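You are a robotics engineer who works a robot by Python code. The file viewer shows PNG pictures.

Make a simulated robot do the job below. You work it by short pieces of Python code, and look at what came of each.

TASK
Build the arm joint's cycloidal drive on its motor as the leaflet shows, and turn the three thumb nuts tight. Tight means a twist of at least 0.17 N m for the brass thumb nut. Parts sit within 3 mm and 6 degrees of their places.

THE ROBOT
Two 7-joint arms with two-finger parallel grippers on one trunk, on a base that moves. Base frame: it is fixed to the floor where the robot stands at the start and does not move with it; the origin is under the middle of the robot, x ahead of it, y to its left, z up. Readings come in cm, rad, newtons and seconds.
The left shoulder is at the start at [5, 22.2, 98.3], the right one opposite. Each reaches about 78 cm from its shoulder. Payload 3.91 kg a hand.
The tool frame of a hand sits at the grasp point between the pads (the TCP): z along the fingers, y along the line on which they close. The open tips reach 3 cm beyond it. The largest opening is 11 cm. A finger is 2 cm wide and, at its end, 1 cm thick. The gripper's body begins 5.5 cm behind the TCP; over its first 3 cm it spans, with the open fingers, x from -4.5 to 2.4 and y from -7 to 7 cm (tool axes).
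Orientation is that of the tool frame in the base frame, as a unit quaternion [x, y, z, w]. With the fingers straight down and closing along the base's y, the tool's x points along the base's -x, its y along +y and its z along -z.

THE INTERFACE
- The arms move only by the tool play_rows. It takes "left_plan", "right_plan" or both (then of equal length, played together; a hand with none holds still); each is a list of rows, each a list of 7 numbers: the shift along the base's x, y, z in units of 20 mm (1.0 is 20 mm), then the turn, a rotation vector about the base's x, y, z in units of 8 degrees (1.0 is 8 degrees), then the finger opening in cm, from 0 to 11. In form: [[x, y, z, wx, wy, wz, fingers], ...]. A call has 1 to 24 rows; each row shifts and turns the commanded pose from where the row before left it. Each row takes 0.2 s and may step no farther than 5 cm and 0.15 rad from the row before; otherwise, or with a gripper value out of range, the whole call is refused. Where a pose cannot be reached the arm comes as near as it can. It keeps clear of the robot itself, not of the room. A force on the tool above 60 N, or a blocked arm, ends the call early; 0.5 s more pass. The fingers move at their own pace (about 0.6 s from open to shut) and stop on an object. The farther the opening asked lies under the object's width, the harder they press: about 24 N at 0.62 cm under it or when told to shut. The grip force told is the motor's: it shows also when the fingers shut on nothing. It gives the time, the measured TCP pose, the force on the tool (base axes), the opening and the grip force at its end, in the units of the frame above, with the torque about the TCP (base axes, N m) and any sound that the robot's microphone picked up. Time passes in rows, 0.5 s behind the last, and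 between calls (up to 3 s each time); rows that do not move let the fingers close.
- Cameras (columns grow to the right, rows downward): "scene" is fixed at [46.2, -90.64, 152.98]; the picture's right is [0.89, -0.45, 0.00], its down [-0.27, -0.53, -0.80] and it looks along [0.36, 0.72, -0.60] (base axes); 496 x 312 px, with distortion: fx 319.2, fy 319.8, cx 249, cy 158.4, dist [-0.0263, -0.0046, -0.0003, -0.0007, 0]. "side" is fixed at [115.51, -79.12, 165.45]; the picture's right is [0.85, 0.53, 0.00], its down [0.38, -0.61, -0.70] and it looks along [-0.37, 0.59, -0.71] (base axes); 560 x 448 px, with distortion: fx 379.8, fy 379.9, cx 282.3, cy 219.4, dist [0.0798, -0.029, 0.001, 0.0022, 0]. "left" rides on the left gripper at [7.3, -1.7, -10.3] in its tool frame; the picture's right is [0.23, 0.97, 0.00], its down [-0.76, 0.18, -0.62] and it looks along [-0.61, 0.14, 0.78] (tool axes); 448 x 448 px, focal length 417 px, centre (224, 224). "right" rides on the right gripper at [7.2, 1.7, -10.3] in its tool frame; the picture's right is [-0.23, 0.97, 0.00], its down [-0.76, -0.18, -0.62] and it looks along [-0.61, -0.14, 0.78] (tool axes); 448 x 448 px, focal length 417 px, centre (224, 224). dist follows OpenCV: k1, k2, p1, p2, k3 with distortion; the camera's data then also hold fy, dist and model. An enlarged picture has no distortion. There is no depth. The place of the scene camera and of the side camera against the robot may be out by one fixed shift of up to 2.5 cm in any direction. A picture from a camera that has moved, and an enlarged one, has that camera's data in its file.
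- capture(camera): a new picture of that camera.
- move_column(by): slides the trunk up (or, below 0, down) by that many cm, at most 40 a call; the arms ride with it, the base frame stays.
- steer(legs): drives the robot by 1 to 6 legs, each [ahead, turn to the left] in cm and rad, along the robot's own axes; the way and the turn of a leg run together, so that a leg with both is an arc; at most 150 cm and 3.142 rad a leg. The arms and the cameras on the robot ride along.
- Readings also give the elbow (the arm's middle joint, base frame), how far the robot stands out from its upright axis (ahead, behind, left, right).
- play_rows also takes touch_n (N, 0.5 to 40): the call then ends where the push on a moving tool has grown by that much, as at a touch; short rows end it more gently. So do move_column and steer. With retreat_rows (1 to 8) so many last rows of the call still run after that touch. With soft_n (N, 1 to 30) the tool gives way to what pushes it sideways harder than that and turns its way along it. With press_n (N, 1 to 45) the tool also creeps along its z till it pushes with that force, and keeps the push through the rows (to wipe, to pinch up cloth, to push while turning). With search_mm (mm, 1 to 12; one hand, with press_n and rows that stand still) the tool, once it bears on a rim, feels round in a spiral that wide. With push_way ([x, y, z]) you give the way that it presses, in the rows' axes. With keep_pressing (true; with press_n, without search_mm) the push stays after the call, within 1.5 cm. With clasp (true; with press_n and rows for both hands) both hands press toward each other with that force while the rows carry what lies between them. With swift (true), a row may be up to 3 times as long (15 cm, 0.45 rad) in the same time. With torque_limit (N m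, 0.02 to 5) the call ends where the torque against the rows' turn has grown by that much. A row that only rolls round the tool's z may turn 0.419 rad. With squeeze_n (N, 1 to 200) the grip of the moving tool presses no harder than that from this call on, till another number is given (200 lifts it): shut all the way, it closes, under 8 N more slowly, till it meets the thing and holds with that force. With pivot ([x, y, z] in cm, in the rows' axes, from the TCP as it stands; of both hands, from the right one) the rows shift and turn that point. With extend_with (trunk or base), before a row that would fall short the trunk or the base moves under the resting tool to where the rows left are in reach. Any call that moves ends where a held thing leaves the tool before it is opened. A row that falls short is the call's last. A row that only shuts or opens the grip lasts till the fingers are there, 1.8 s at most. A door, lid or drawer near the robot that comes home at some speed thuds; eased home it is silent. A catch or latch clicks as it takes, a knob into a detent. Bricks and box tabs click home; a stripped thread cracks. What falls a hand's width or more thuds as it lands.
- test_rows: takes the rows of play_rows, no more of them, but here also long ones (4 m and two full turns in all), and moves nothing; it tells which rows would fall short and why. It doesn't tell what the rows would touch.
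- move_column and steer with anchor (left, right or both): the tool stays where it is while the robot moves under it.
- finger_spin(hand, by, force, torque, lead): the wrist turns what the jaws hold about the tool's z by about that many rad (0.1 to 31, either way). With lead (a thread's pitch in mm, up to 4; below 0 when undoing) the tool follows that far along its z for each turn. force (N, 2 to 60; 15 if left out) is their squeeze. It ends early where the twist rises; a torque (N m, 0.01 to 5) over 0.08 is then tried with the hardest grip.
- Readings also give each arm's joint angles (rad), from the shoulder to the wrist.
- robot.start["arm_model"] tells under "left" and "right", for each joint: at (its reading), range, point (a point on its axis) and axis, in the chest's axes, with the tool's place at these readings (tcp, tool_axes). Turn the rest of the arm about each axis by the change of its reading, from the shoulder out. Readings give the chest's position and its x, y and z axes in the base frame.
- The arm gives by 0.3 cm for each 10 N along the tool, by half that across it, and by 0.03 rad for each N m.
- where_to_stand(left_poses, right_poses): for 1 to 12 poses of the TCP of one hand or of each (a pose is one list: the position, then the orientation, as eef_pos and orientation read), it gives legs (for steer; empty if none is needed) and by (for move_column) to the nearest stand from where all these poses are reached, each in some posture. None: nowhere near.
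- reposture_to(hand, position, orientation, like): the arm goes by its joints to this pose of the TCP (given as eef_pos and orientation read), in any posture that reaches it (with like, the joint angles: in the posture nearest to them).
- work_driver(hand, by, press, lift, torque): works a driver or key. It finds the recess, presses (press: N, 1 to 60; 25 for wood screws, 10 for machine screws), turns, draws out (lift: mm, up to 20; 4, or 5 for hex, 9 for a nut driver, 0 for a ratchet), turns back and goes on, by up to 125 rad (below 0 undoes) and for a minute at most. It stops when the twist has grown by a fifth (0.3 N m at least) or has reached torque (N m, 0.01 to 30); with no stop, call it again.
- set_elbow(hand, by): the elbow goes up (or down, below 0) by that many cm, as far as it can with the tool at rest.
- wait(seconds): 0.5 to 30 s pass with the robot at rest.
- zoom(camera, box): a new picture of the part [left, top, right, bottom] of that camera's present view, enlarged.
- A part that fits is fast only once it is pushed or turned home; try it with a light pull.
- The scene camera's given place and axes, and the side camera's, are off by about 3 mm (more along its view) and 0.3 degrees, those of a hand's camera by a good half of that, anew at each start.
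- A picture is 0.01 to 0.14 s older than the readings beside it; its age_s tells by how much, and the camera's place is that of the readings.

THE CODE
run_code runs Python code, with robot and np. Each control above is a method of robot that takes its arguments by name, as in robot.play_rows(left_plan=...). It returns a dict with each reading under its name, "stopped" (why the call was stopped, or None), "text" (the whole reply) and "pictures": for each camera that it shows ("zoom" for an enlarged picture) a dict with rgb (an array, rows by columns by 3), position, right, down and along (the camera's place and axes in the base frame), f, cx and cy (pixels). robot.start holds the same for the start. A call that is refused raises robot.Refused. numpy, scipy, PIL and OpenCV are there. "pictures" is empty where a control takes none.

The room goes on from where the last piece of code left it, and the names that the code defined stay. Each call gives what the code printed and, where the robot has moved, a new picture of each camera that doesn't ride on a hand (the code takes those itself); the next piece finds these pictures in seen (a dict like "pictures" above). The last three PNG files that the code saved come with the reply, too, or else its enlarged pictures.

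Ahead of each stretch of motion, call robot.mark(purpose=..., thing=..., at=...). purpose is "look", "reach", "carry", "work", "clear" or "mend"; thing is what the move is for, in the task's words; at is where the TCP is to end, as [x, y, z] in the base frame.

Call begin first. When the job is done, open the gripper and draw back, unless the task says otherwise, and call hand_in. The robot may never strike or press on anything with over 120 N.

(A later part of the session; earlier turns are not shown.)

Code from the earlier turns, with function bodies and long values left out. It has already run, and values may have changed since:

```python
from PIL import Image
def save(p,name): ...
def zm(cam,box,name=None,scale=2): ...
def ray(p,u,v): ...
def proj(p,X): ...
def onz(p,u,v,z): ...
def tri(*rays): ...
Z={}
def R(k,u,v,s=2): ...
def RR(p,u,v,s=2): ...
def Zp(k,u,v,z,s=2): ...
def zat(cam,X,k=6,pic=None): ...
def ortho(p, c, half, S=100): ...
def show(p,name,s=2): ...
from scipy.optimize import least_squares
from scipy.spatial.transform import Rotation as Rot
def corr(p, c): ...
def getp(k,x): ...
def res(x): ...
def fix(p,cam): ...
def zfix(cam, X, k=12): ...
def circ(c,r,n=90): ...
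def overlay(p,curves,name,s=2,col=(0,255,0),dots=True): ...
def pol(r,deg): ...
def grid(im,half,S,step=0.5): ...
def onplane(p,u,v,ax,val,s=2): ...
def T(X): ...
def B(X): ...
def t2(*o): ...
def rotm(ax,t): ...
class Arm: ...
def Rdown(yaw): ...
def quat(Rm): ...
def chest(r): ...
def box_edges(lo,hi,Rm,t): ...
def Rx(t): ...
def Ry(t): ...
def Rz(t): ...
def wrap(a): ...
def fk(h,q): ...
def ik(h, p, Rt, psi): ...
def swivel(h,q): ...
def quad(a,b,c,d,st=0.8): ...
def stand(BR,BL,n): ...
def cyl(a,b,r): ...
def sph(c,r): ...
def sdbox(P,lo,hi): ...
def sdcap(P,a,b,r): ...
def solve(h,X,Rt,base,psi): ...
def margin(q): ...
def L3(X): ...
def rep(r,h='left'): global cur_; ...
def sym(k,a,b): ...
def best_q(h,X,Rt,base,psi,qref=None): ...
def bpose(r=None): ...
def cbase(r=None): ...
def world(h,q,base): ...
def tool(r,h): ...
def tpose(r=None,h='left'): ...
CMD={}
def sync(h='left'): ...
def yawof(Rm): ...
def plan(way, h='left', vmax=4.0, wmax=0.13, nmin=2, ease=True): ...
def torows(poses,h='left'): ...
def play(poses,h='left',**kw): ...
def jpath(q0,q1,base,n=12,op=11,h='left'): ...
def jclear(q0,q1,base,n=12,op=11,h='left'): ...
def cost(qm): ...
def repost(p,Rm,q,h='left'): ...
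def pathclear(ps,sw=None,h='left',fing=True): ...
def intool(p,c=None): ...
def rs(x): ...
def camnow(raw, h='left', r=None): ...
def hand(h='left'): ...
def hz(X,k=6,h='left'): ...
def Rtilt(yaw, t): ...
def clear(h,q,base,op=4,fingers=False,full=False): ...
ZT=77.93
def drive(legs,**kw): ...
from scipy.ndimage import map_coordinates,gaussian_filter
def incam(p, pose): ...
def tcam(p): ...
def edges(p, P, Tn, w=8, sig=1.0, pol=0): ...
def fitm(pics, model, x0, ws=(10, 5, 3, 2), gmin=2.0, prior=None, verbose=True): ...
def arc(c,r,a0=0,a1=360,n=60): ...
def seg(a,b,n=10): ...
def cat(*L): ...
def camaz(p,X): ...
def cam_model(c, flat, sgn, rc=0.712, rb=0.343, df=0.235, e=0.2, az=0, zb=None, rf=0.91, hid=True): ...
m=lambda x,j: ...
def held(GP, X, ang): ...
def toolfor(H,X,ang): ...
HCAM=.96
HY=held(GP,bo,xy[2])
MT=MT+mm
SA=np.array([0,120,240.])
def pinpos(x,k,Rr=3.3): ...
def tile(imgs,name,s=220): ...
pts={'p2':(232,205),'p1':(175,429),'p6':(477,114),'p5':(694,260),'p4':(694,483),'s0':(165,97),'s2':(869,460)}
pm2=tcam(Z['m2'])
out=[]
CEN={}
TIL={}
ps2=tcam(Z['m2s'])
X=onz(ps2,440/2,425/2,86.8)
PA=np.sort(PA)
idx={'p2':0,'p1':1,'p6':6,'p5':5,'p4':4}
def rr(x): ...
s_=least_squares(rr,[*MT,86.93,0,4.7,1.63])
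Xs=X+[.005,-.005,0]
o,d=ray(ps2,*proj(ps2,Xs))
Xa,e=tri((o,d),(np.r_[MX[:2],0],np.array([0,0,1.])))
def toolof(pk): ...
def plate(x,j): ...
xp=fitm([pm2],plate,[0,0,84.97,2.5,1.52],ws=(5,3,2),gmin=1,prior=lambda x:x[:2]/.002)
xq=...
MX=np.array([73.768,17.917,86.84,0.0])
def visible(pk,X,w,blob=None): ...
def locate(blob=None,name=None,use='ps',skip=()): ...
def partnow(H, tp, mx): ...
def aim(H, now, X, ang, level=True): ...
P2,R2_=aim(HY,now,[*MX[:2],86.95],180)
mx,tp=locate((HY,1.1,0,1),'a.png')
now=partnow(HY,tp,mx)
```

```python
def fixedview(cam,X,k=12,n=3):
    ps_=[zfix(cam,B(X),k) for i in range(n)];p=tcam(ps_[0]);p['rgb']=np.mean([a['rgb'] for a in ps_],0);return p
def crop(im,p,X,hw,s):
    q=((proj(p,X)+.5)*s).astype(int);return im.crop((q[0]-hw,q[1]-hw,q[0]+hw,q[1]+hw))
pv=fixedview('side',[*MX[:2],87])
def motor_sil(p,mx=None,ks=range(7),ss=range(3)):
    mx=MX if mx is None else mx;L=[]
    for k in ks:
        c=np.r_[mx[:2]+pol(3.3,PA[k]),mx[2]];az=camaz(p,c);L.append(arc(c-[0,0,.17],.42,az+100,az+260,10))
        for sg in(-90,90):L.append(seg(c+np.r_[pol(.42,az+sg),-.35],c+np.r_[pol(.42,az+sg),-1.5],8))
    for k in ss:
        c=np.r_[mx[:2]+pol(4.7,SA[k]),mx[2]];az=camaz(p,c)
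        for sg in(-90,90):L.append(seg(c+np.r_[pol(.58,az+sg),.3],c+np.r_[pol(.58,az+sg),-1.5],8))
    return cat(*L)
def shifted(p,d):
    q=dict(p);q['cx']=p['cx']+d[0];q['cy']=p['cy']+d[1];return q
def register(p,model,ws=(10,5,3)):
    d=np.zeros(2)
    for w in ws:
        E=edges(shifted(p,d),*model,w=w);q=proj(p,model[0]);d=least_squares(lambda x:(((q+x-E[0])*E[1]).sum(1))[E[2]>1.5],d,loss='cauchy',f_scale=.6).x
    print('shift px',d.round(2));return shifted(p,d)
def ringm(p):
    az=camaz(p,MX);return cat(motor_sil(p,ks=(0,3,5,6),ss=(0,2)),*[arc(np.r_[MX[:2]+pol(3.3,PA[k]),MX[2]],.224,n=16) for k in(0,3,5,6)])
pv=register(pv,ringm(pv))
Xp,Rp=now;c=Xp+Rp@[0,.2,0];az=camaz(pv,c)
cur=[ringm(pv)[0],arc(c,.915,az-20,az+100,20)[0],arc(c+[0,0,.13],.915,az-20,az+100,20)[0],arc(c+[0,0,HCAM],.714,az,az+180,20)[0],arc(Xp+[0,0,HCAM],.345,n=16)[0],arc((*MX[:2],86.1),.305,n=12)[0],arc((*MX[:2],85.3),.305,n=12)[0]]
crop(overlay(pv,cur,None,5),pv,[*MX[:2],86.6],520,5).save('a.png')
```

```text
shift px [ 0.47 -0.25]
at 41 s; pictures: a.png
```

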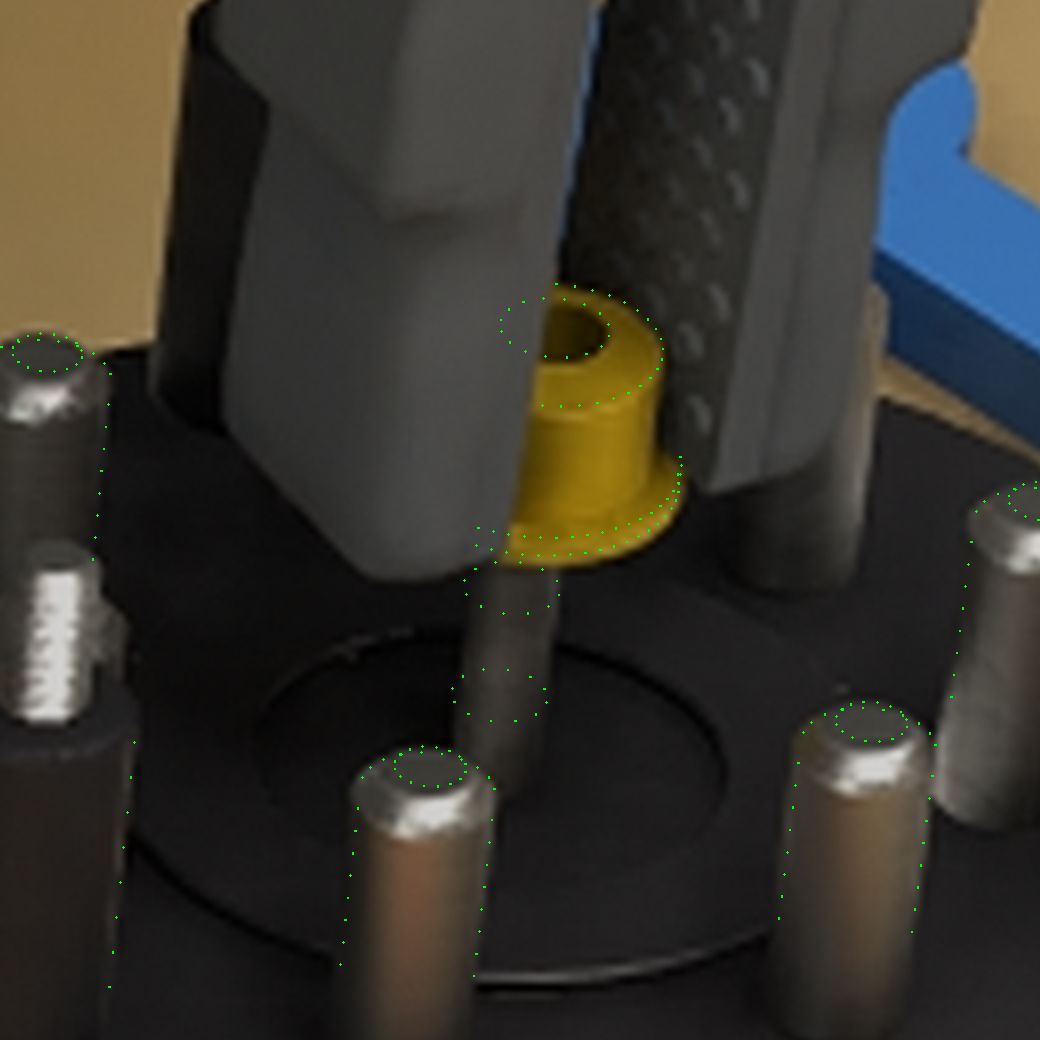

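```python
P3,R3=aim(HY,now,[*MX[:2],86.9],180)
def down(P,Rm,steps,o=0):
    z=np.cumsum(steps);return [(P-[0,0,s],Rm,o) for s in np.r_[0,z]]
ps=down(P3,R3,[.1]*6+[.25]*5+[.1]*6)
r=play(ps,touch_n=5)
mx,tp=locate((HY,1.1,0,1));now=partnow(HY,tp,mx)
Z['t']=hz(B([*MX[:2],85.5]),3);show(Z['t'],'a.png')
```

```text
t 45.4 stop stopped in row 18 (left hand): the force on the tool changed by as much as was asked; the commanded pose now lies on the row's line, as far along as the tool got | tcp [73.71 17.56 88.06] yaw 132.5 z [-0.041  0.056 -0.998] F [-0.2, 0.3, 0.0] M [0.05, 0.0, 0.0] w 1.35 18.5
   q [-0.731  2.236 -0.075  1.859 -1.07   0.675  0.864] sw 34 base [28.27 46.71] -82.9 chest [ 28.33  46.89 117.76] [44.4, 29.3, 52.5, 34.1]
    ["left joints allow a turn about the tool's z of: [4.014, -2.618]", "stopped in row 18 (left hand): the force on the tool changed by as much as was asked; the commanded pose now lies on the row's line, as far along as the tool got"]
motor [73.609 17.913 86.882  0.14 ] ['p0', 'p1', 'p5', 'p6', 's0', 's2'] [ 0.7  4.1  0.5  0.4 18.3  0.5]
part at [-0.031 -0.005] z 84.77 ang 180.0 tilt [-0.004 -0.004]
at 45 s; pictures: scene, side, a.png
```

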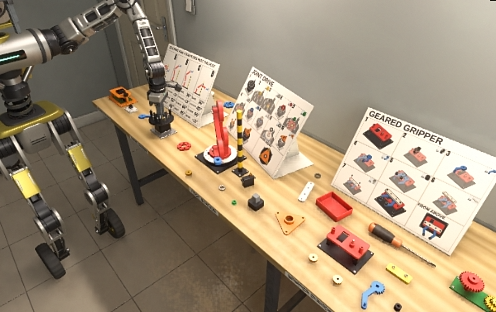

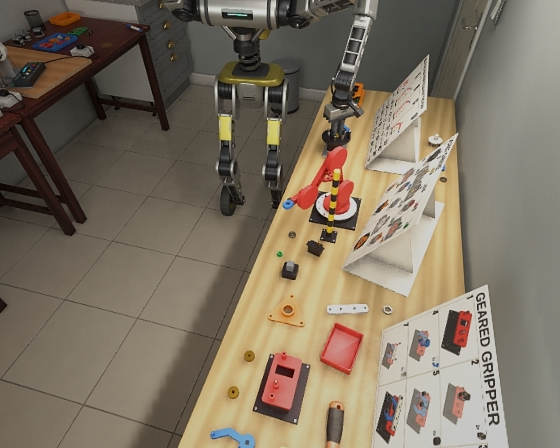

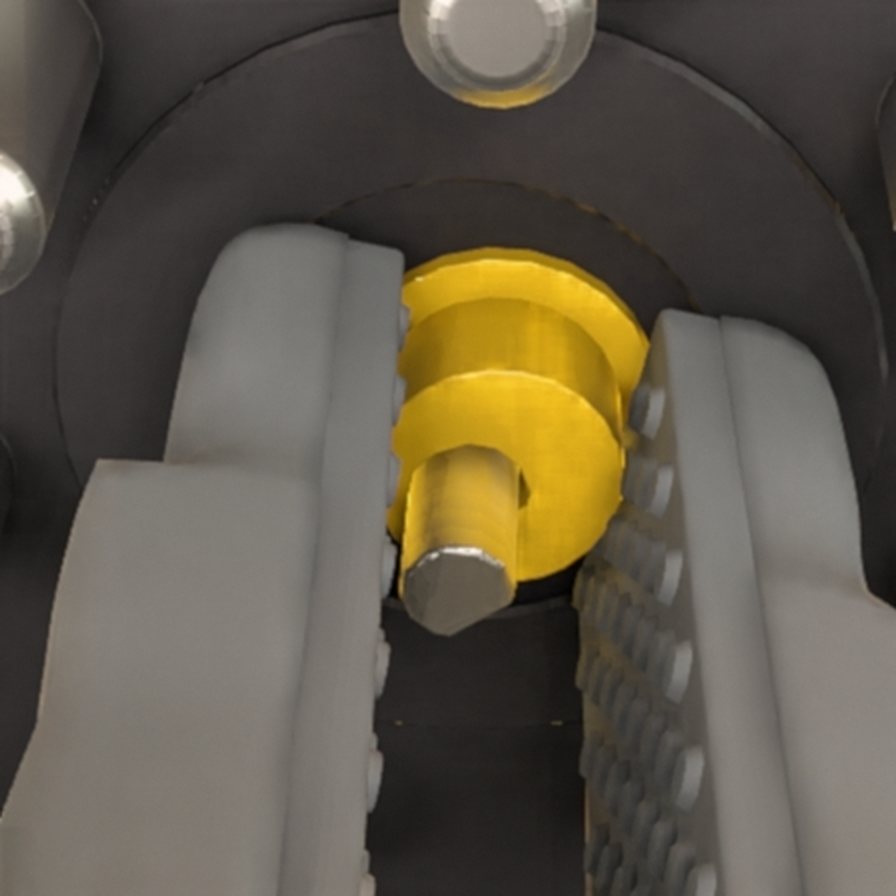

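```python
bY=(39.6,-46.8,np.radians(-83.0),117.8)
XB_=np.array([99.88,-49.36,81.05])
for sw in(0,10,20,30,40):
    o=[]
    for yaw in(30,45,60,75,90,105,120,135,150):
        q=best_q('left',XB_,Rdown(yaw),bY,sw,np.array([0,2,-1.3,1.7,0,.5,-1.5]));o.append('  -  ' if q is None else '%4.1f %-7s'%clear('left',q,bY,3.6))
    print(sw,''.join(o))
for yaw in(60,75,90):
  for HOVp in((98,-53,109.5),(94,-56,109.5),(90,-60,109.5)):
    qa=best_q('left',HOVp,Rdown(yaw),bY,33,np.array([0,2.4,-.8,1.7,0,1,-1]));qb=best_q('left',XB_+[0,0,4],Rdown(yaw),bY,0,np.array([0,2,-1.3,1.7,0,.5,-1.5]))
    if qa is None:print(yaw,HOVp,None);continue
    print(yaw,HOVp,qa.round(2),{k:round(float(v),1) for k,v in jpath(qa,qb,bY).items()},jclear(qa,qb,bY,24,op=3.6))
```

```text
0  1.8 wrist:J 1.8 wrist:J 1.7 hand:G  1.8 wrist:J 1.8 wrist:J 0.6 cam:G  -0.9 cam:G  -0.3 cam:G   1.6 cam:G  
10  2.1 wrist:J 1.9 hand:G  1.7 hand:G  2.1 wrist:J 2.1 wrist:J 0.6 cam:G  -0.9 cam:G  -0.3 cam:G   1.6 cam:G  
20  1.2 fore:J  1.2 fore:J  1.2 fore:J  1.2 fore:J  1.2 fore:J  0.6 cam:G  -0.9 cam:G  -0.3 cam:G   1.2 fore:J 
30  0.6 fore:J  0.6 fore:J  0.6 fore:J  0.6 fore:J  0.6 fore:J  0.6 fore:J -0.9 cam:G  -0.3 cam:G   0.6 fore:J 
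40  0.2 fore:J  0.2 fore:J  0.2 fore:J  0.2 fore:J  0.2 fore:J  0.2 fore:J -0.9 cam:G  -0.3 cam:G   0.2 fore:J 
60 (98, -53, 109.5) None
60 (94, -56, 109.5) None
60 (90, -60, 109.5) None
75 (98, -53, 109.5) None
75 (94, -56, 109.5) None
75 (90, -60, 109.5) None
90 (98, -53, 109.5) None
90 (94, -56, 109.5) None
90 (90, -60, 109.5) None
at 45 s; pictures: none, as the robot has not moved
```

```python
p0,Rc,_=CMD['left']
UP=np.array([MX[0],MX[1]-.3,109.5])
robot.mark(purpose='clear',thing='yellow cam',at=L3(B(UP)))
ps=[(p0,Rc,2.2)]+[(p0+[0,0,.8],Rc,2.2),(p0+[0,0,2.4],Rc,2.2)]
CM=list(CMD['left']);CMD['left']=list(ps[-1]);ps+=[(a,b,2.2 if i<1 else 3.6) for i,(a,b,c) in enumerate(plan([(p0+[0,0,7],Rtilt(125,3),3.6),(UP,Rdown(95),3.6)]))];CMD['left']=CM
r=play(ps)
pv=fixedview('side',[*MX[:2],86]);pv=register(pv,ringm(pv));c=np.r_[MX[:2]+[0,-.2],84.68]
crop(overlay(pv,[arc(c+[0,0,HCAM],.714,n=30)[0],arc(c+[0,0,.13],.915,n=30)[0]],None,4),pv,[*MX[:2],85.6],300,4).save('a.png')
qa=best_q('left',[85,-76.6,109.5],Rdown(95),bY,35,np.array(r['left_joint angles']))
for yaw in(45,60,75):
  for Pq in((97.5,-51.5,88),(99,-50.2,85)):
    qb=best_q('left',Pq,Rdown(yaw),bY,3,np.array([0,2,-1.3,1.7,0,.5,-1.5]))
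    print(yaw,Pq,qb.round(2),{k:round(float(v),1) for k,v in jpath(qa,qb,bY).items()},jclear(qa,qb,bY,24,op=3.6))
```

```text
t 48.3 stop None | tcp [ 73.73  17.71 109.7 ] yaw 94.6 z [-0.003  0.    -1.   ] F [0.2, -0.1, -0.3] M [0.02, -0.02, -0.01] w 3.53 0.0
   q [-0.003  2.251 -0.12   1.915 -0.939  1.265  0.161] sw 54 base [28.27 46.71] -82.9 chest [ 28.34  46.9  117.76] [44.7, 29.3, 52.3, 34.1]
    ["left joints allow a turn about the tool's z of: [3.316, -2.967]"]
shift px [1.23 0.31]
45 (97.5, -51.5, 88) [-0.18  2.22 -1.28  1.92 -0.17  0.3  -2.14] {'tilt': 10.1, 'dev': 4.3, 'sink': 0.0, 'len': 36.7} (2.67328785380187, 'fing:G')
45 (99, -50.2, 85) [-0.18  2.11 -1.3   1.81 -0.17  0.29 -2.18] {'tilt': 11.4, 'dev': 5.0, 'sink': 0.0, 'len': 40.3} (0.5092339308018846, 'fing:G')
60 (97.5, -51.5, 88) [-0.18  2.22 -1.28  1.92 -0.17  0.3  -1.88] {'tilt': 10.1, 'dev': 4.3, 'sink': 0.0, 'len': 36.7} (2.778945518293694, 'fing:G')
60 (99, -50.2, 85) [-0.18  2.11 -1.3   1.81 -0.17  0.29 -1.92] {'tilt': 11.4, 'dev': 5.0, 'sink': 0.0, 'len': 40.3} (0.6433622313588154, 'fing:G')
75 (97.5, -51.5, 88) [-0.18  2.22 -1.28  1.92 -0.17  0.3  -1.61] {'tilt': 10.1, 'dev': 4.3, 'sink': 0.0, 'len': 36.7} (2.7311457173242926, 'fing:G')
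75 (99, -50.2, 85) [-0.18  2.11 -1.3   1.81 -0.17  0.29 -1.65] {'tilt': 11.4, 'dev': 5.0, 'sink': 0.0, 'len': 40.3} (0.5974342264029966, 'fing:G')
at 48 s; pictures: scene, side, a.png
```

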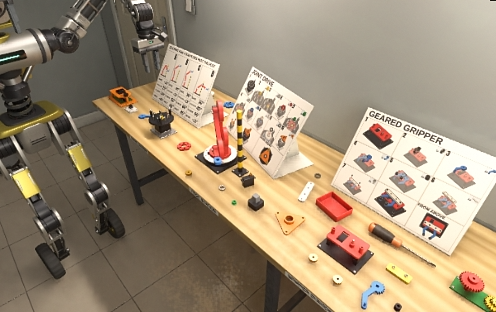

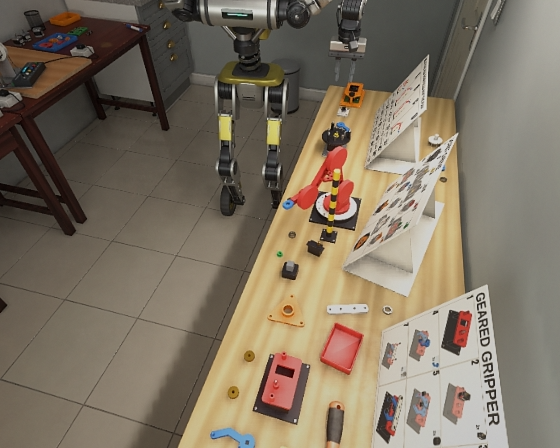

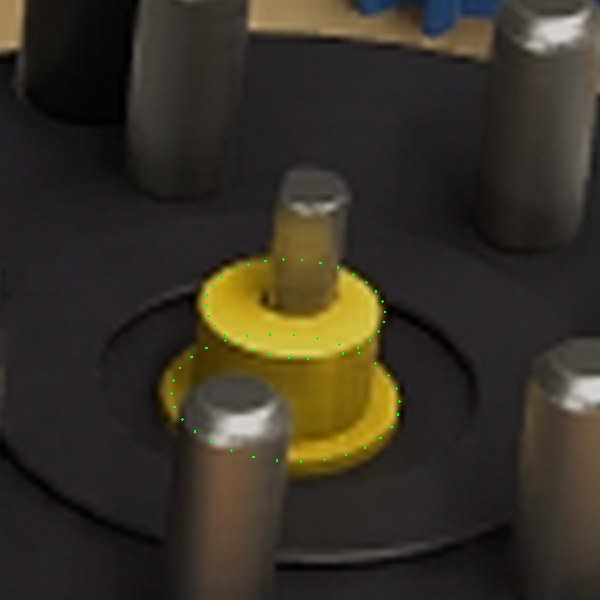

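```python
robot.mark(purpose='reach',thing='bearing',at=L3(B(XB_)))
r=drive([[94.5,-0.03]])
base=cbase();q0=np.array(cur_['left_joint angles'])
for Pq in((97,-51.5,88),(96,-51.5,88)):
  for sw in(0,8):
    qb=best_q('left',Pq,Rdown(75),base,sw,np.array([0,2,-1.3,1.7,0,.5,-1.5]));print(Pq,sw,qb.round(2),{k:round(float(v),1) for k,v in jpath(q0,qb,base).items()},jclear(q0,qb,base,24,op=3.6),clear('left',best_q('left',XB_,Rdown(75),base,sw,qb),base,3.6,False,True))
```

```text
t 53.3 stop None | tcp [ 82.6  -77.97 109.52] yaw 92.8 z [-0.004  0.002 -1.   ] F [0.8, -0.7, 0.6] M [0.01, -0.01, 0.02] w 3.53 0.1
   q [-0.005  2.25  -0.12   1.913 -0.941  1.264  0.161] sw 54 base [ 38.11 -46.96] -85.0 chest [ 38.13 -46.97 117.75] [44.7, 29.3, 52.3, 34.1]
(97, -51.5, 88) 0 [-0.17  2.21 -1.36  1.88  0.    0.33 -1.79] {'tilt': 18.5, 'dev': 6.5, 'sink': 0.0, 'len': 40.0} (3.366920411582723, 'fing:G') {'wrist:J': 1.8, 'hand:G': 2.6, 'fore:J': 2.7, 'neck:J': 3.3}
(97, -51.5, 88) 8 [ 0.01  2.19 -1.42  1.88 -0.4   0.35 -1.45] {'tilt': 12.0, 'dev': 5.3, 'sink': 0.0, 'len': 39.0} (3.2613621441801035, 'fing:G') {'wrist:J': 2.0, 'hand:G': 2.6, 'fore:J': 2.7, 'neck:J': 3.3}
(96, -51.5, 88) 0 [-0.17  2.22 -1.36  1.92  0.    0.3  -1.79] {'tilt': 18.6, 'dev': 6.5, 'sink': 0.0, 'len': 39.7} (4.1890090594783, 'fing:G') {'wrist:J': 1.8, 'hand:G': 2.6, 'fore:J': 2.7, 'neck:J': 3.3}
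(96, -51.5, 88) 8 [ 0.02  2.2  -1.42  1.92 -0.44  0.32 -1.42] {'tilt': 11.6, 'dev': 5.2, 'sink': 0.0, 'len': 38.6} (4.0616573324658605, 'fing:G') {'wrist:J': 2.0, 'hand:G': 2.6, 'fore:J': 2.7, 'neck:J': 3.3}
at 53 s; pictures: scene, side
```

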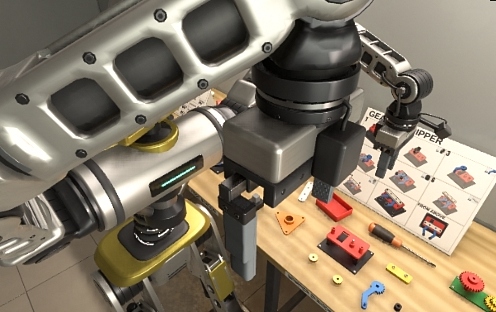

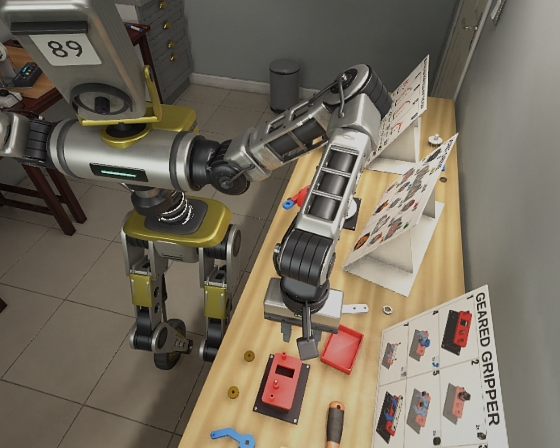

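```python
Pq=np.array([97,-51.3,88]);Rg=Rdown(75);qb=best_q('left',Pq,Rg,base,7,np.array([0,2,-1.3,1.7,0,.5,-1.5]))
r=repost(Pq,Rg,qb)
def bearing_model(c,az,ro=1.19,ri=.75,hid=False):
    if hid:return cat(arc(c,ro,az+125,az+240,24),arc(c,ri,n=48))
    return cat(arc(c,ro,az+95,az+265,30),arc(c,ri,az-75,az+75,24))
HB=.72
pk=tcam(hz(B([99.88,-49.36,ZT+HB]),5));Image.fromarray(grid(ortho(pk,[99.88,-49.36,ZT+HB],1.8,200),1.8,200)).save('a.png')
Z['bB1']=pk
```

```text
t 56.0 stop None | tcp [ 97.11 -51.16  87.9 ] yaw 75.3 z [-0.003 -0.002 -1.   ] F [-0.3, -0.4, 0.3] M [-0.01, 0.0, -0.01] w 3.53 0.0
   q [ 0.044  2.192 -1.445  1.873 -0.421  0.36  -1.445] sw 9 base [ 38.11 -46.99] -85.0 chest [ 38.14 -47.07 117.6 ] [44.4, 29.3, 64.4, 34.0]
at 56 s; pictures: scene, side, a.png
```

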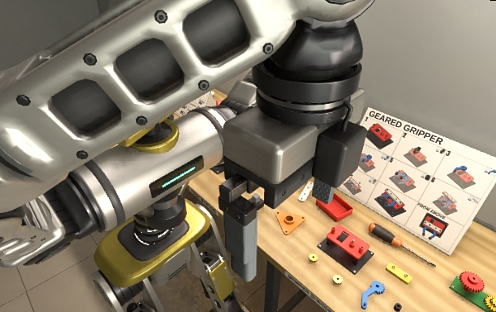

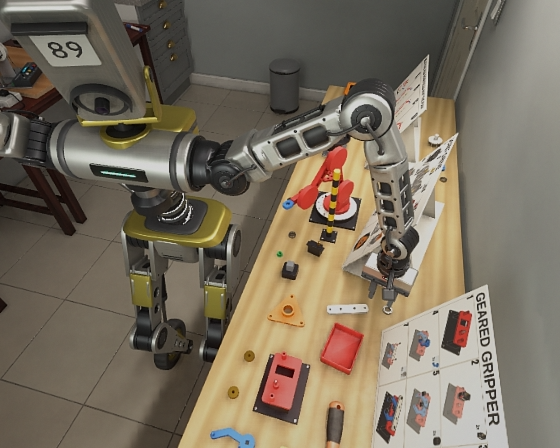

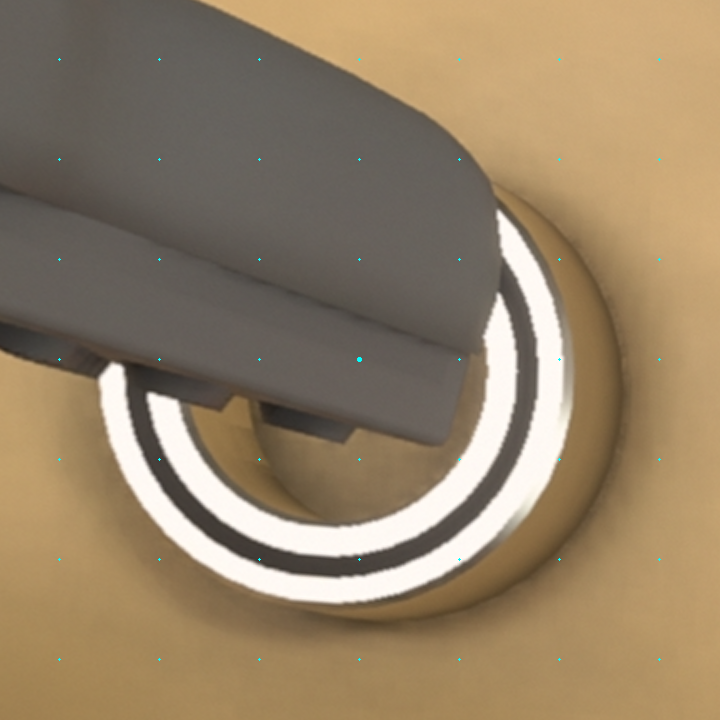

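```python
XB_=np.array([99.81,-49.22,ZT+3.2]);err=tpose()[0]-CMD['left'][0];print(err)
G=XB_-err*.4
ps=plan([(G+[-.4,-.3,3.2],Rg,3.6),(G+[0,0,1.2],Rg,3.6),(G,Rg,3.6)],vmax=2);pathclear(ps,(0,9,15),fing=True);r=play(ps)
def seal(c,az,r1=.92,r2=1.03,hid=False):
    if hid:return cat(*[arc(c,r_,az+a0,az+a1,20) for r_ in(r1,r2) for a0,a1 in((-60,65),(115,245))])
    return cat(arc(c,r1,n=48),arc(c,r2,n=48))
pk=tcam(hz(B([*XB_[:2],ZT+HB]),4));Z['bB2']=pk;c=np.r_[XB_[:2],ZT+HB];az=camaz(pk,c)
Image.fromarray(grid(ortho(pk,c,1.8,200),1.8,200)).save('a.png')
```

```text
[ 0.111  0.135 -0.1  ]
{0: (1.4, 'wrist:J', 0.37), 9: (1.6, 'wrist:J', 0.39), 15: (1.7, 'wrist:J', 0.4)}
t 57.6 stop None | tcp [ 99.92 -49.37  81.16] yaw 75.3 z [-0.003  0.001 -1.   ] F [-0.1, -0.8, -0.8] M [0.0, 0.02, 0.01] w 3.53 0.0
   q [ 0.129  1.951 -1.564  1.641 -0.415  0.342 -1.518] sw 8 base [ 38.11 -46.99] -85.0 chest [ 38.15 -47.07 117.6 ] [44.4, 29.3, 67.3, 34.0]
    ["left joints allow a turn about the tool's z of: [1.92, -5.76]"]
at 58 s; pictures: scene, side, a.png
```

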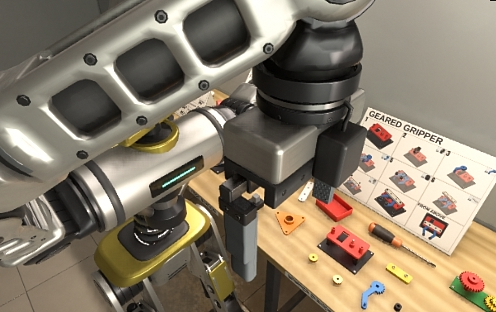

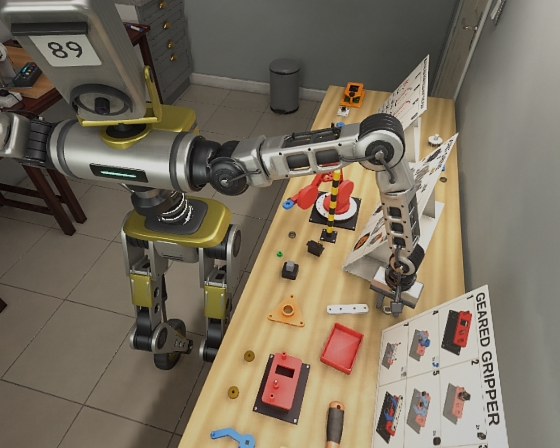

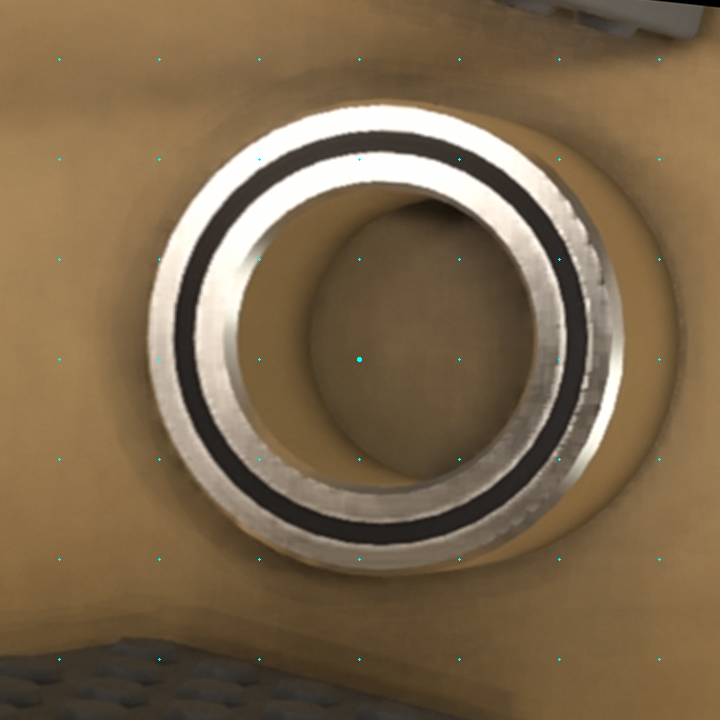

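```python
HB=.70
xs=fitm([pk],lambda x,j:cat(seal((x[0],x[1],ZT+HB),az,x[2],x[3]),arc((x[0],x[1],x[4]),1.185,az-60,az+60,30)),[99.92,-49.33,.925,1.035,ZT+.03],ws=(6,3,2))
r=play([(CMD['left'][0],Rg,0)],squeeze_n=20);GP=tpose();RG=cur_
pk=incam(hz(B([*xs[:2],ZT+HB]),4),GP);xg=fitm([pk],lambda x,j:seal((x[0],x[1],ZT+HB),az,x[2],x[3],True),xs[:4],ws=(8,4,2))
assert 2.1<cur_['left_gripper_width']<2.5
robot.mark(purpose='carry',thing='bearing',at=L3(B([MX[0],MX[1]-.2,88.0])))
b=bpose();Dv=94.5;CAR=np.array([MX[0]+Dv*np.cos(b[2]),MX[1]+Dv*np.sin(b[2]),109.5]);p0=CMD['left'][0]
ps=plan([(p0+[-.3,-.3,3],Rg,0),((96,-53,90),Rdown(76),0),((89,-63,101),Rdown(82),0),(CAR,Rdown(90),0)]);pathclear(ps[:8],(0,10,20));r=play(ps)
Z['bB3']=hz(B(tpose()[0]+[0,0,-2.5]),4);pk=incam(Z['bB3'],GP);xg2=fitm([pk],lambda x,j:seal((x[0],x[1],ZT+HB),az,x[2],x[3],True),xg,ws=(8,4,2));overlay(pk,[seal((*xg2[:2],ZT+HB),az,*xg2[2:],True)[0]],'a.png');
```

```text
fit [ 99.921 -49.311   0.93    1.036  77.925] n 126 med 0.12
t 58.6 stop None | tcp [ 99.91 -49.35  81.16] yaw 75.3 z [-0.003  0.001 -1.   ] F [-0.4, 0.2, -0.5] M [0.0, 0.01, 0.02] w 2.29 19.3
   q [ 0.129  1.951 -1.564  1.641 -0.415  0.34  -1.518] sw 8 base [ 38.11 -46.99] -85.0 chest [ 38.15 -47.07 117.6 ] [44.4, 29.3, 67.3, 34.0]
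    ["left joints allow a turn about the tool's z of: [1.92, -5.76]"]
fit [ 99.942 -49.302   0.904   1.04 ] n 74 med 1.03
{0: (1.4, 'wrist:J', 0.03), 10: (1.7, 'wrist:J', -1), 20: (1.8, 'fore:J', -0.01)}
t 61.9 stop None | tcp [ 81.97 -76.19 109.46] yaw 89.9 z [-0.001  0.002 -1.   ] F [0.4, 0.2, 0.7] M [-0.02, 0.01, -0.03] w 2.29 19.0
   q [ 0.051  2.361 -0.239  1.986 -0.857  1.166  0.052] sw 47 base [ 38.11 -46.99] -85.0 chest [ 38.12 -47.08 117.87] [44.4, 29.3, 50.1, 34.1]
    ["left joints allow a turn about the tool's z of: [3.316, -3.142]"]
fit [ 99.95  -49.318   0.903   1.046] n 73 med 1.02
at 62 s; pictures: scene, side, a.png
```

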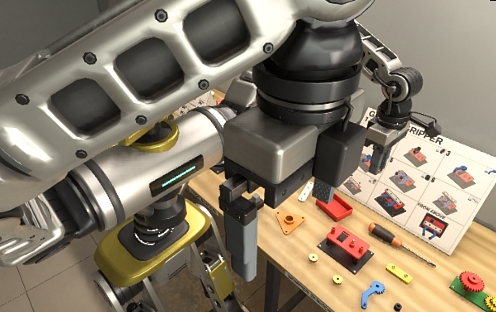

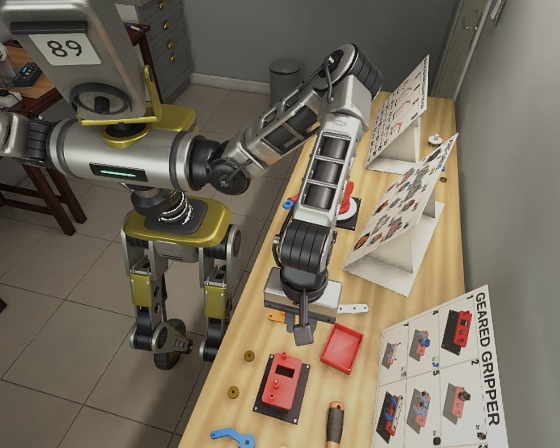

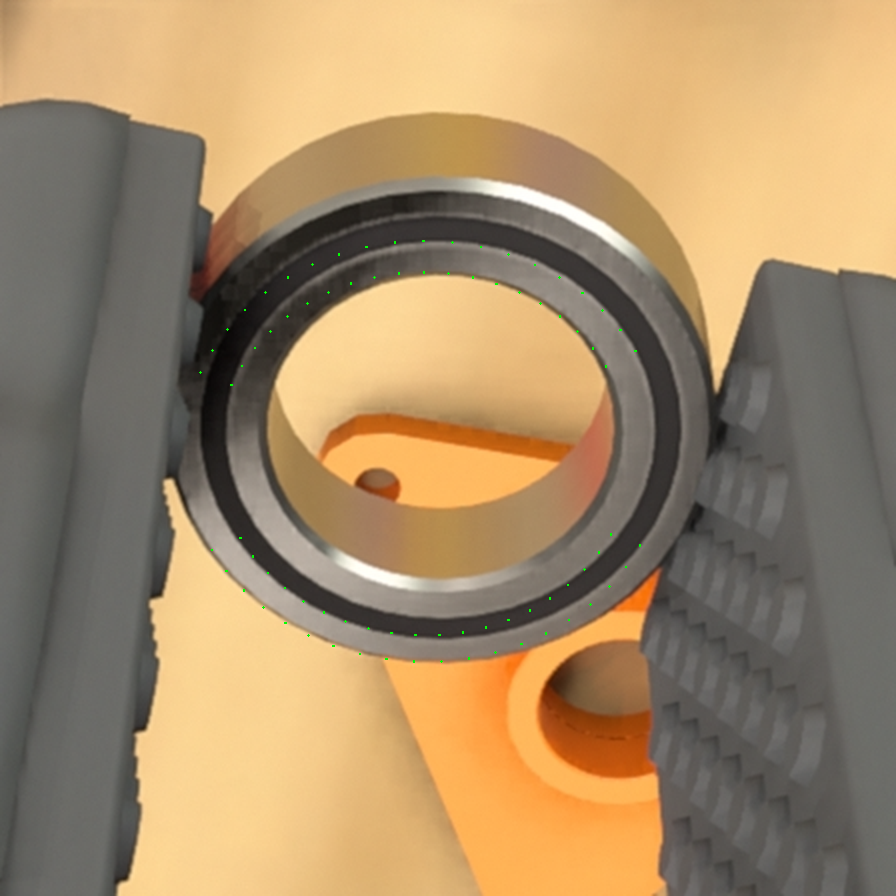

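```python
def place(model,X,rv):
    Rm=Rot.from_rotvec(rv).as_matrix();return model[0]@Rm.T+X,model[1]@Rm.T
def bmodel(az,hid=True):
    # origin at the underside
    top=(0,0,HB);L=[arc(top,r_,az+a0,az+a1,24) for r_ in(.93,1.036) for a0,a1 in(((-60,90),(100,255)) if hid else((0,175),(180,355)))]
    L+=[arc((0,0,.04),1.19,az-50,az+60,30),arc((0,0,.04),.745,az+135,az+225,24),arc((0,0,HB-.04),.745,az-50,az+50,24),arc((0,0,HB-.04),1.19,az+130,az+230,24)]
    return cat(*L)
def fitheld(pk,model,X0,ws=(5,3,2),name=None,tilt=.03,sz=.1,yaw=False,gmin=2):
    m=lambda x,j:place(model,x[:3],[x[3],x[4],x[5]])
    x=fitm([pk],m,[*X0,0,0,0],ws=ws,prior=lambda x:np.r_[(x[2]-X0[2])/sz,x[3:5]/tilt,x[5]/(.3 if yaw else 1e-4)],gmin=gmin)
    if name:overlay(pk,[m(x,0)[0]],name)
    return x
c0=onz(pk,441/2,426/2,ZT+HB);print(c0)
xh=fitheld(pk,bmodel(az),[c0[0],c0[1],ZT],name='a.png')
x0_=fitheld(Z['bB2'],bmodel(az,False),[xs[0],xs[1],ZT])
print(toolof(Z['bB2']),GP)
```

```text
[ 99.87  -49.486  78.63 ]
fit [ 99.876 -49.445  77.948   0.003  -0.001  -0.   ] n 202 med 0.33
fit [ 99.92  -49.339  77.968  -0.005   0.001   0.   ] n 202 med 0.35
(array([ 99.935, -49.25 ,  81.197]), array([[-0.256, -0.967, -0.003],
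       [-0.967,  0.256,  0.   ],
       [ 0.001,  0.003, -1.   ]])) (array([ 99.908, -49.353,  81.16 ]), array([[-0.254, -0.967, -0.003],
       [-0.967,  0.254,  0.001],
       [-0.   ,  0.003, -1.   ]]))
at 62 s; pictures: a.png
```

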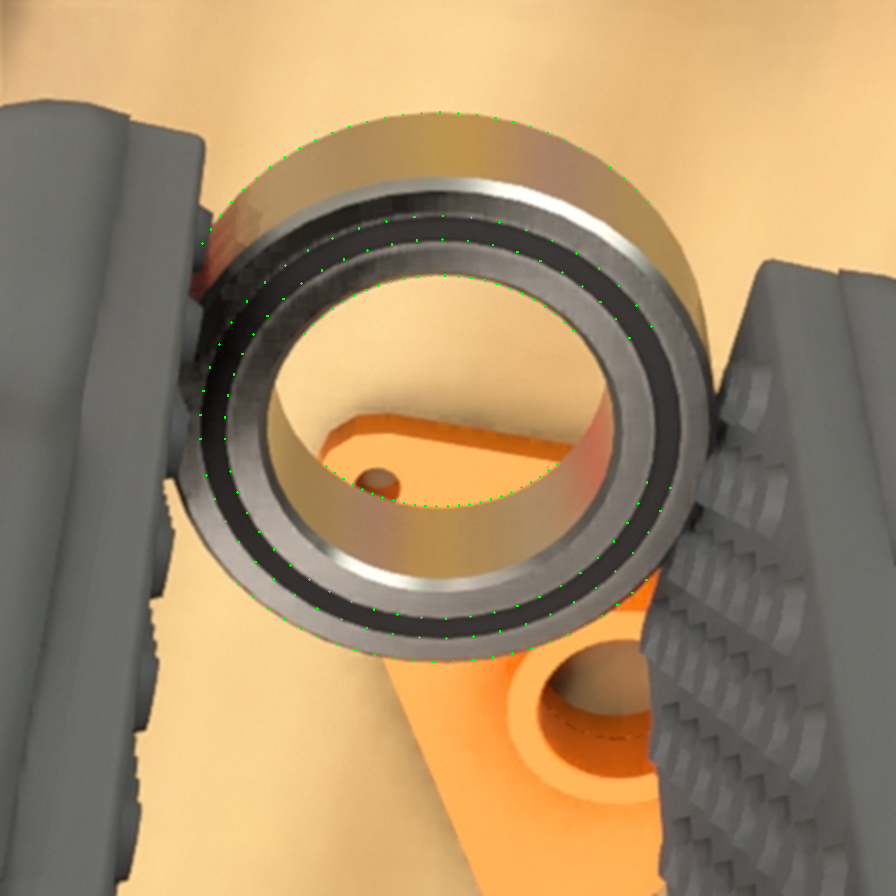

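```python
HBr=held(GP,xh[:3],0);HBr=(HBr[0],HBr[1]@Rz(np.radians(yawof(GP[1]))))  # part angle = hand yaw
r=drive([[-94.5,0]])
P1,R1=toolfor(HBr,[MX[0],MX[1]-.2,89.3],90);ps=plan([(P1,R1,0)]);pathclear(ps);r=play(ps)
mx,tp=locate((HBr,1.2,0,.7),'a.png');now=partnow(HBr,tp,mx)
c=np.r_[mx[:2]+[0,-.2],mx[2]-1.2];pk=tcam(hz(B(c),6));Image.fromarray(grid(ortho(pk,c,1.2,250),1.2,250,.2)).save('b.png');print(c)
```

```text
t 66.8 stop None | tcp [ 73.89  17.32 109.66] yaw 89.9 z [-0.001  0.002 -1.   ] F [0.0, -0.8, -0.9] M [0.01, -0.01, 0.01] w 2.29 18.7
   q [ 0.051  2.361 -0.241  1.986 -0.855  1.164  0.051] sw 47 base [30.04 46.65] -84.9 chest [ 29.98  46.47 117.75] [44.5, 29.3, 50.0, 34.1]
{47: (15.2, 'fing:P', 0.22)}
t 68.6 stop None | tcp [73.8  18.06 92.31] yaw 89.9 z [-0.001  0.002 -1.   ] F [0.3, 0.2, 0.6] M [-0.03, 0.0, 0.0] w 2.29 19.4
   q [-0.391  2.149 -0.234  2.051 -1.288  0.764  0.319] sw 43 base [30.04 46.69] -84.9 chest [ 30.11  46.6  117.76] [44.4, 29.3, 54.4, 34.1]
    ["left joints allow a turn about the tool's z of: [3.316, -3.142]"]
motor [73.738 17.901 86.892  0.118] ['p0', 'p4', 'p5', 'p6', 's0', 's2'] [0.3 0.  0.2 1.1 0.5 0.4]
part at [0.073 0.126] z 89.06 ang 89.7 tilt [-0.001 -0.001]
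[73.738 17.701 85.692]
at 69 s; pictures: scene, side, a.png, b.png
```

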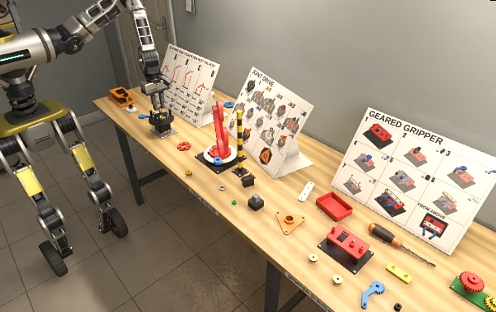

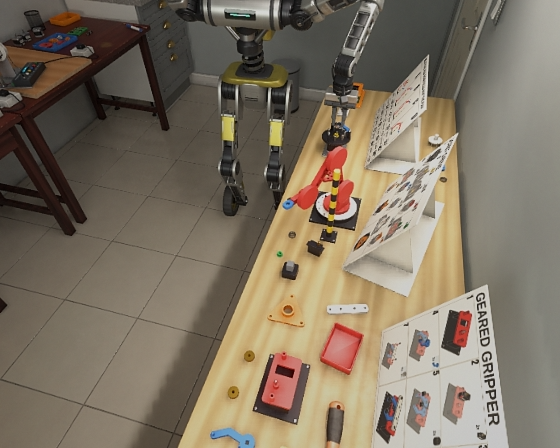

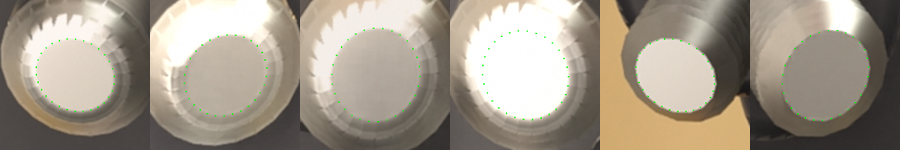

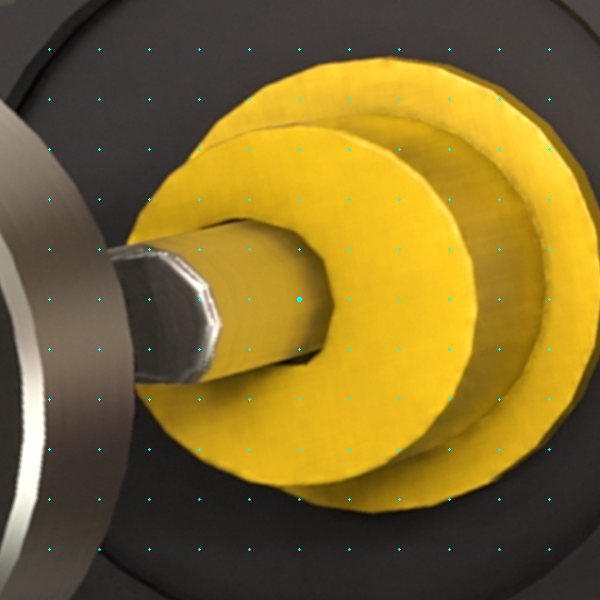

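```python
CY=MX[:2]+[-.02,-.195]
P2,R2_=aim(HBr,now,[*CY,86.0],90)
r=play(plan([(P2+[0,0,1.5],R2_,0),(P2,R2_,0)],vmax=1.0))
mx,tp=locate((HBr,1.2,0,.7));now=partnow(HBr,tp,mx)
Z['t']=hz(B([*CY,86]),4);show(Z['t'],'a.png')
```

```text
t 70.0 stop None | tcp [73.56 17.7  89.32] yaw 90.4 z [-0.003  0.    -1.   ] F [0.5, 1.1, 0.5] M [0.02, 0.01, -0.03] w 2.29 19.0
   q [-0.55   2.129 -0.159  2.012 -1.354  0.703  0.379] sw 41 base [30.04 46.69] -84.9 chest [ 30.1   46.6  117.75] [44.4, 29.3, 54.6, 34.1]
    ["left joints allow a turn about the tool's z of: [3.316, -3.142]"]
motor [73.704 17.816 86.942  0.044] ['p2', 'p4', 'p5', 'p6', 's0', 's2'] [3.9 1.1 0.2 0.5 0.2 0.2]
part at [-0.059 -0.201] z 86.00 ang 90.3 tilt [-0.  0.]
at 70 s; pictures: scene, side, a.png
```

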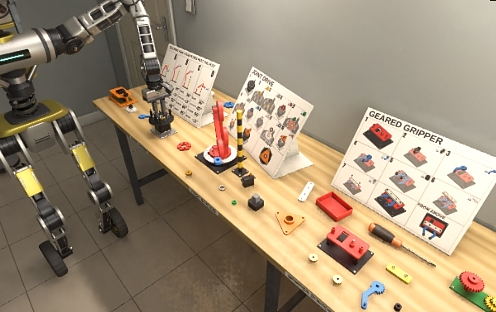

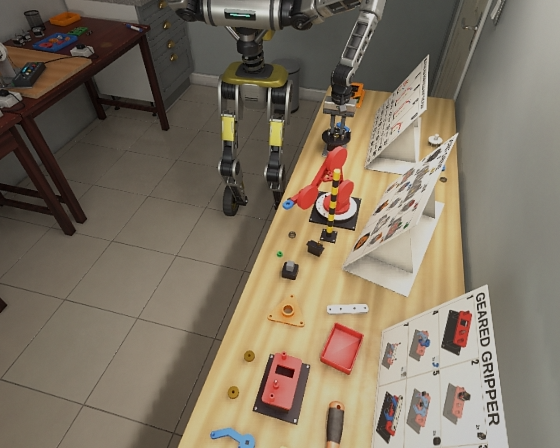

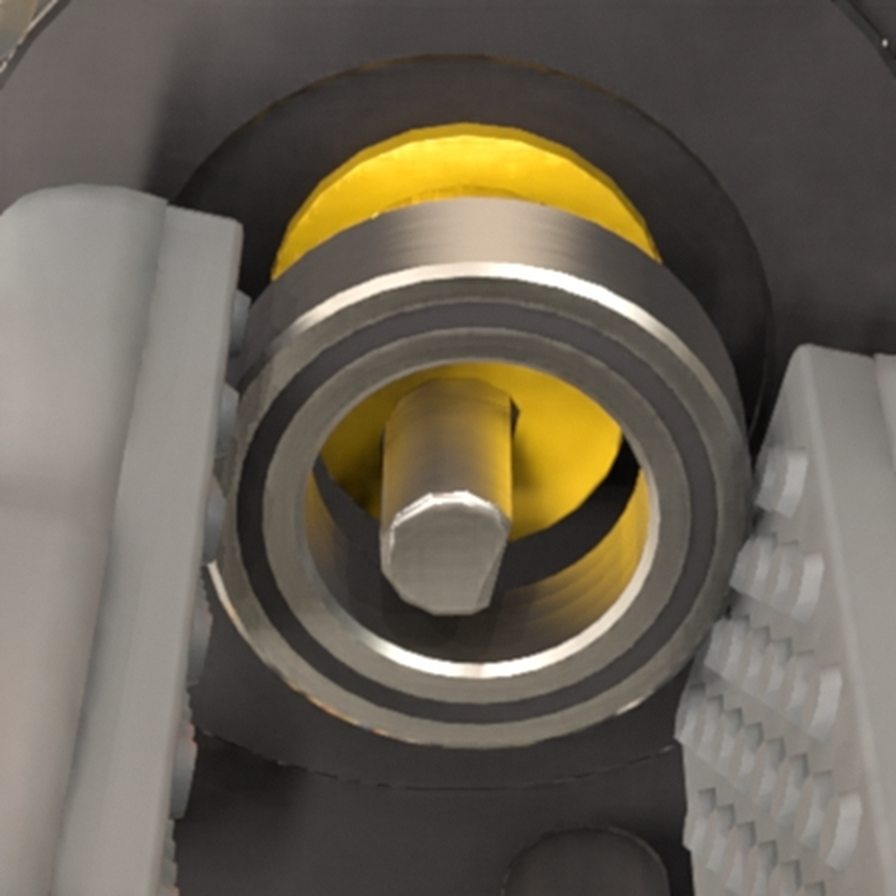

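```python
P3,R3=aim(HBr,now,[*CY,85.85],90,False)
r=play(down(P3,R3,[.1]*4+[.15]*3+[.1]*6),touch_n=5)
mx,tp=locate((HBr,1.2,0,.7));now=partnow(HBr,tp,mx)
Z['t']=hz(B([*CY,85.5]),4);show(Z['t'],'a.png')
```

```text
t 73.1 stop stopped in row 13 (left hand): the force on the tool changed by as much as was asked; the commanded pose now lies on the row's line, as far along as the tool got | tcp [73.61 17.67 88.09] yaw 89.9 z [-0.002 -0.001 -1.   ] F [-0.5, 0.4, 0.6] M [0.01, 0.03, 0.02] w 2.29 19.1
   q [-0.602  2.121 -0.136  1.998 -1.379  0.681  0.386] sw 41 base [30.04 46.69] -84.9 chest [ 30.09  46.62 117.75] [44.4, 29.3, 54.7, 34.1]
    ["left joints allow a turn about the tool's z of: [3.316, -3.142]", "stopped in row 13 (left hand): the force on the tool changed by as much as was asked; the commanded pose now lies on the row's line, as far along as the tool got"]
motor [73.605 17.898 86.809  0.001] ['p2', 'p4', 'p5', 'p6', 's0', 's2'] [7.8 1.  1.5 3.7 0.4 5.8]
part at [-0.01  -0.264] z 84.97 ang 89.8 tilt [-0.001  0.001]
at 73 s; pictures: scene, side, a.png
```

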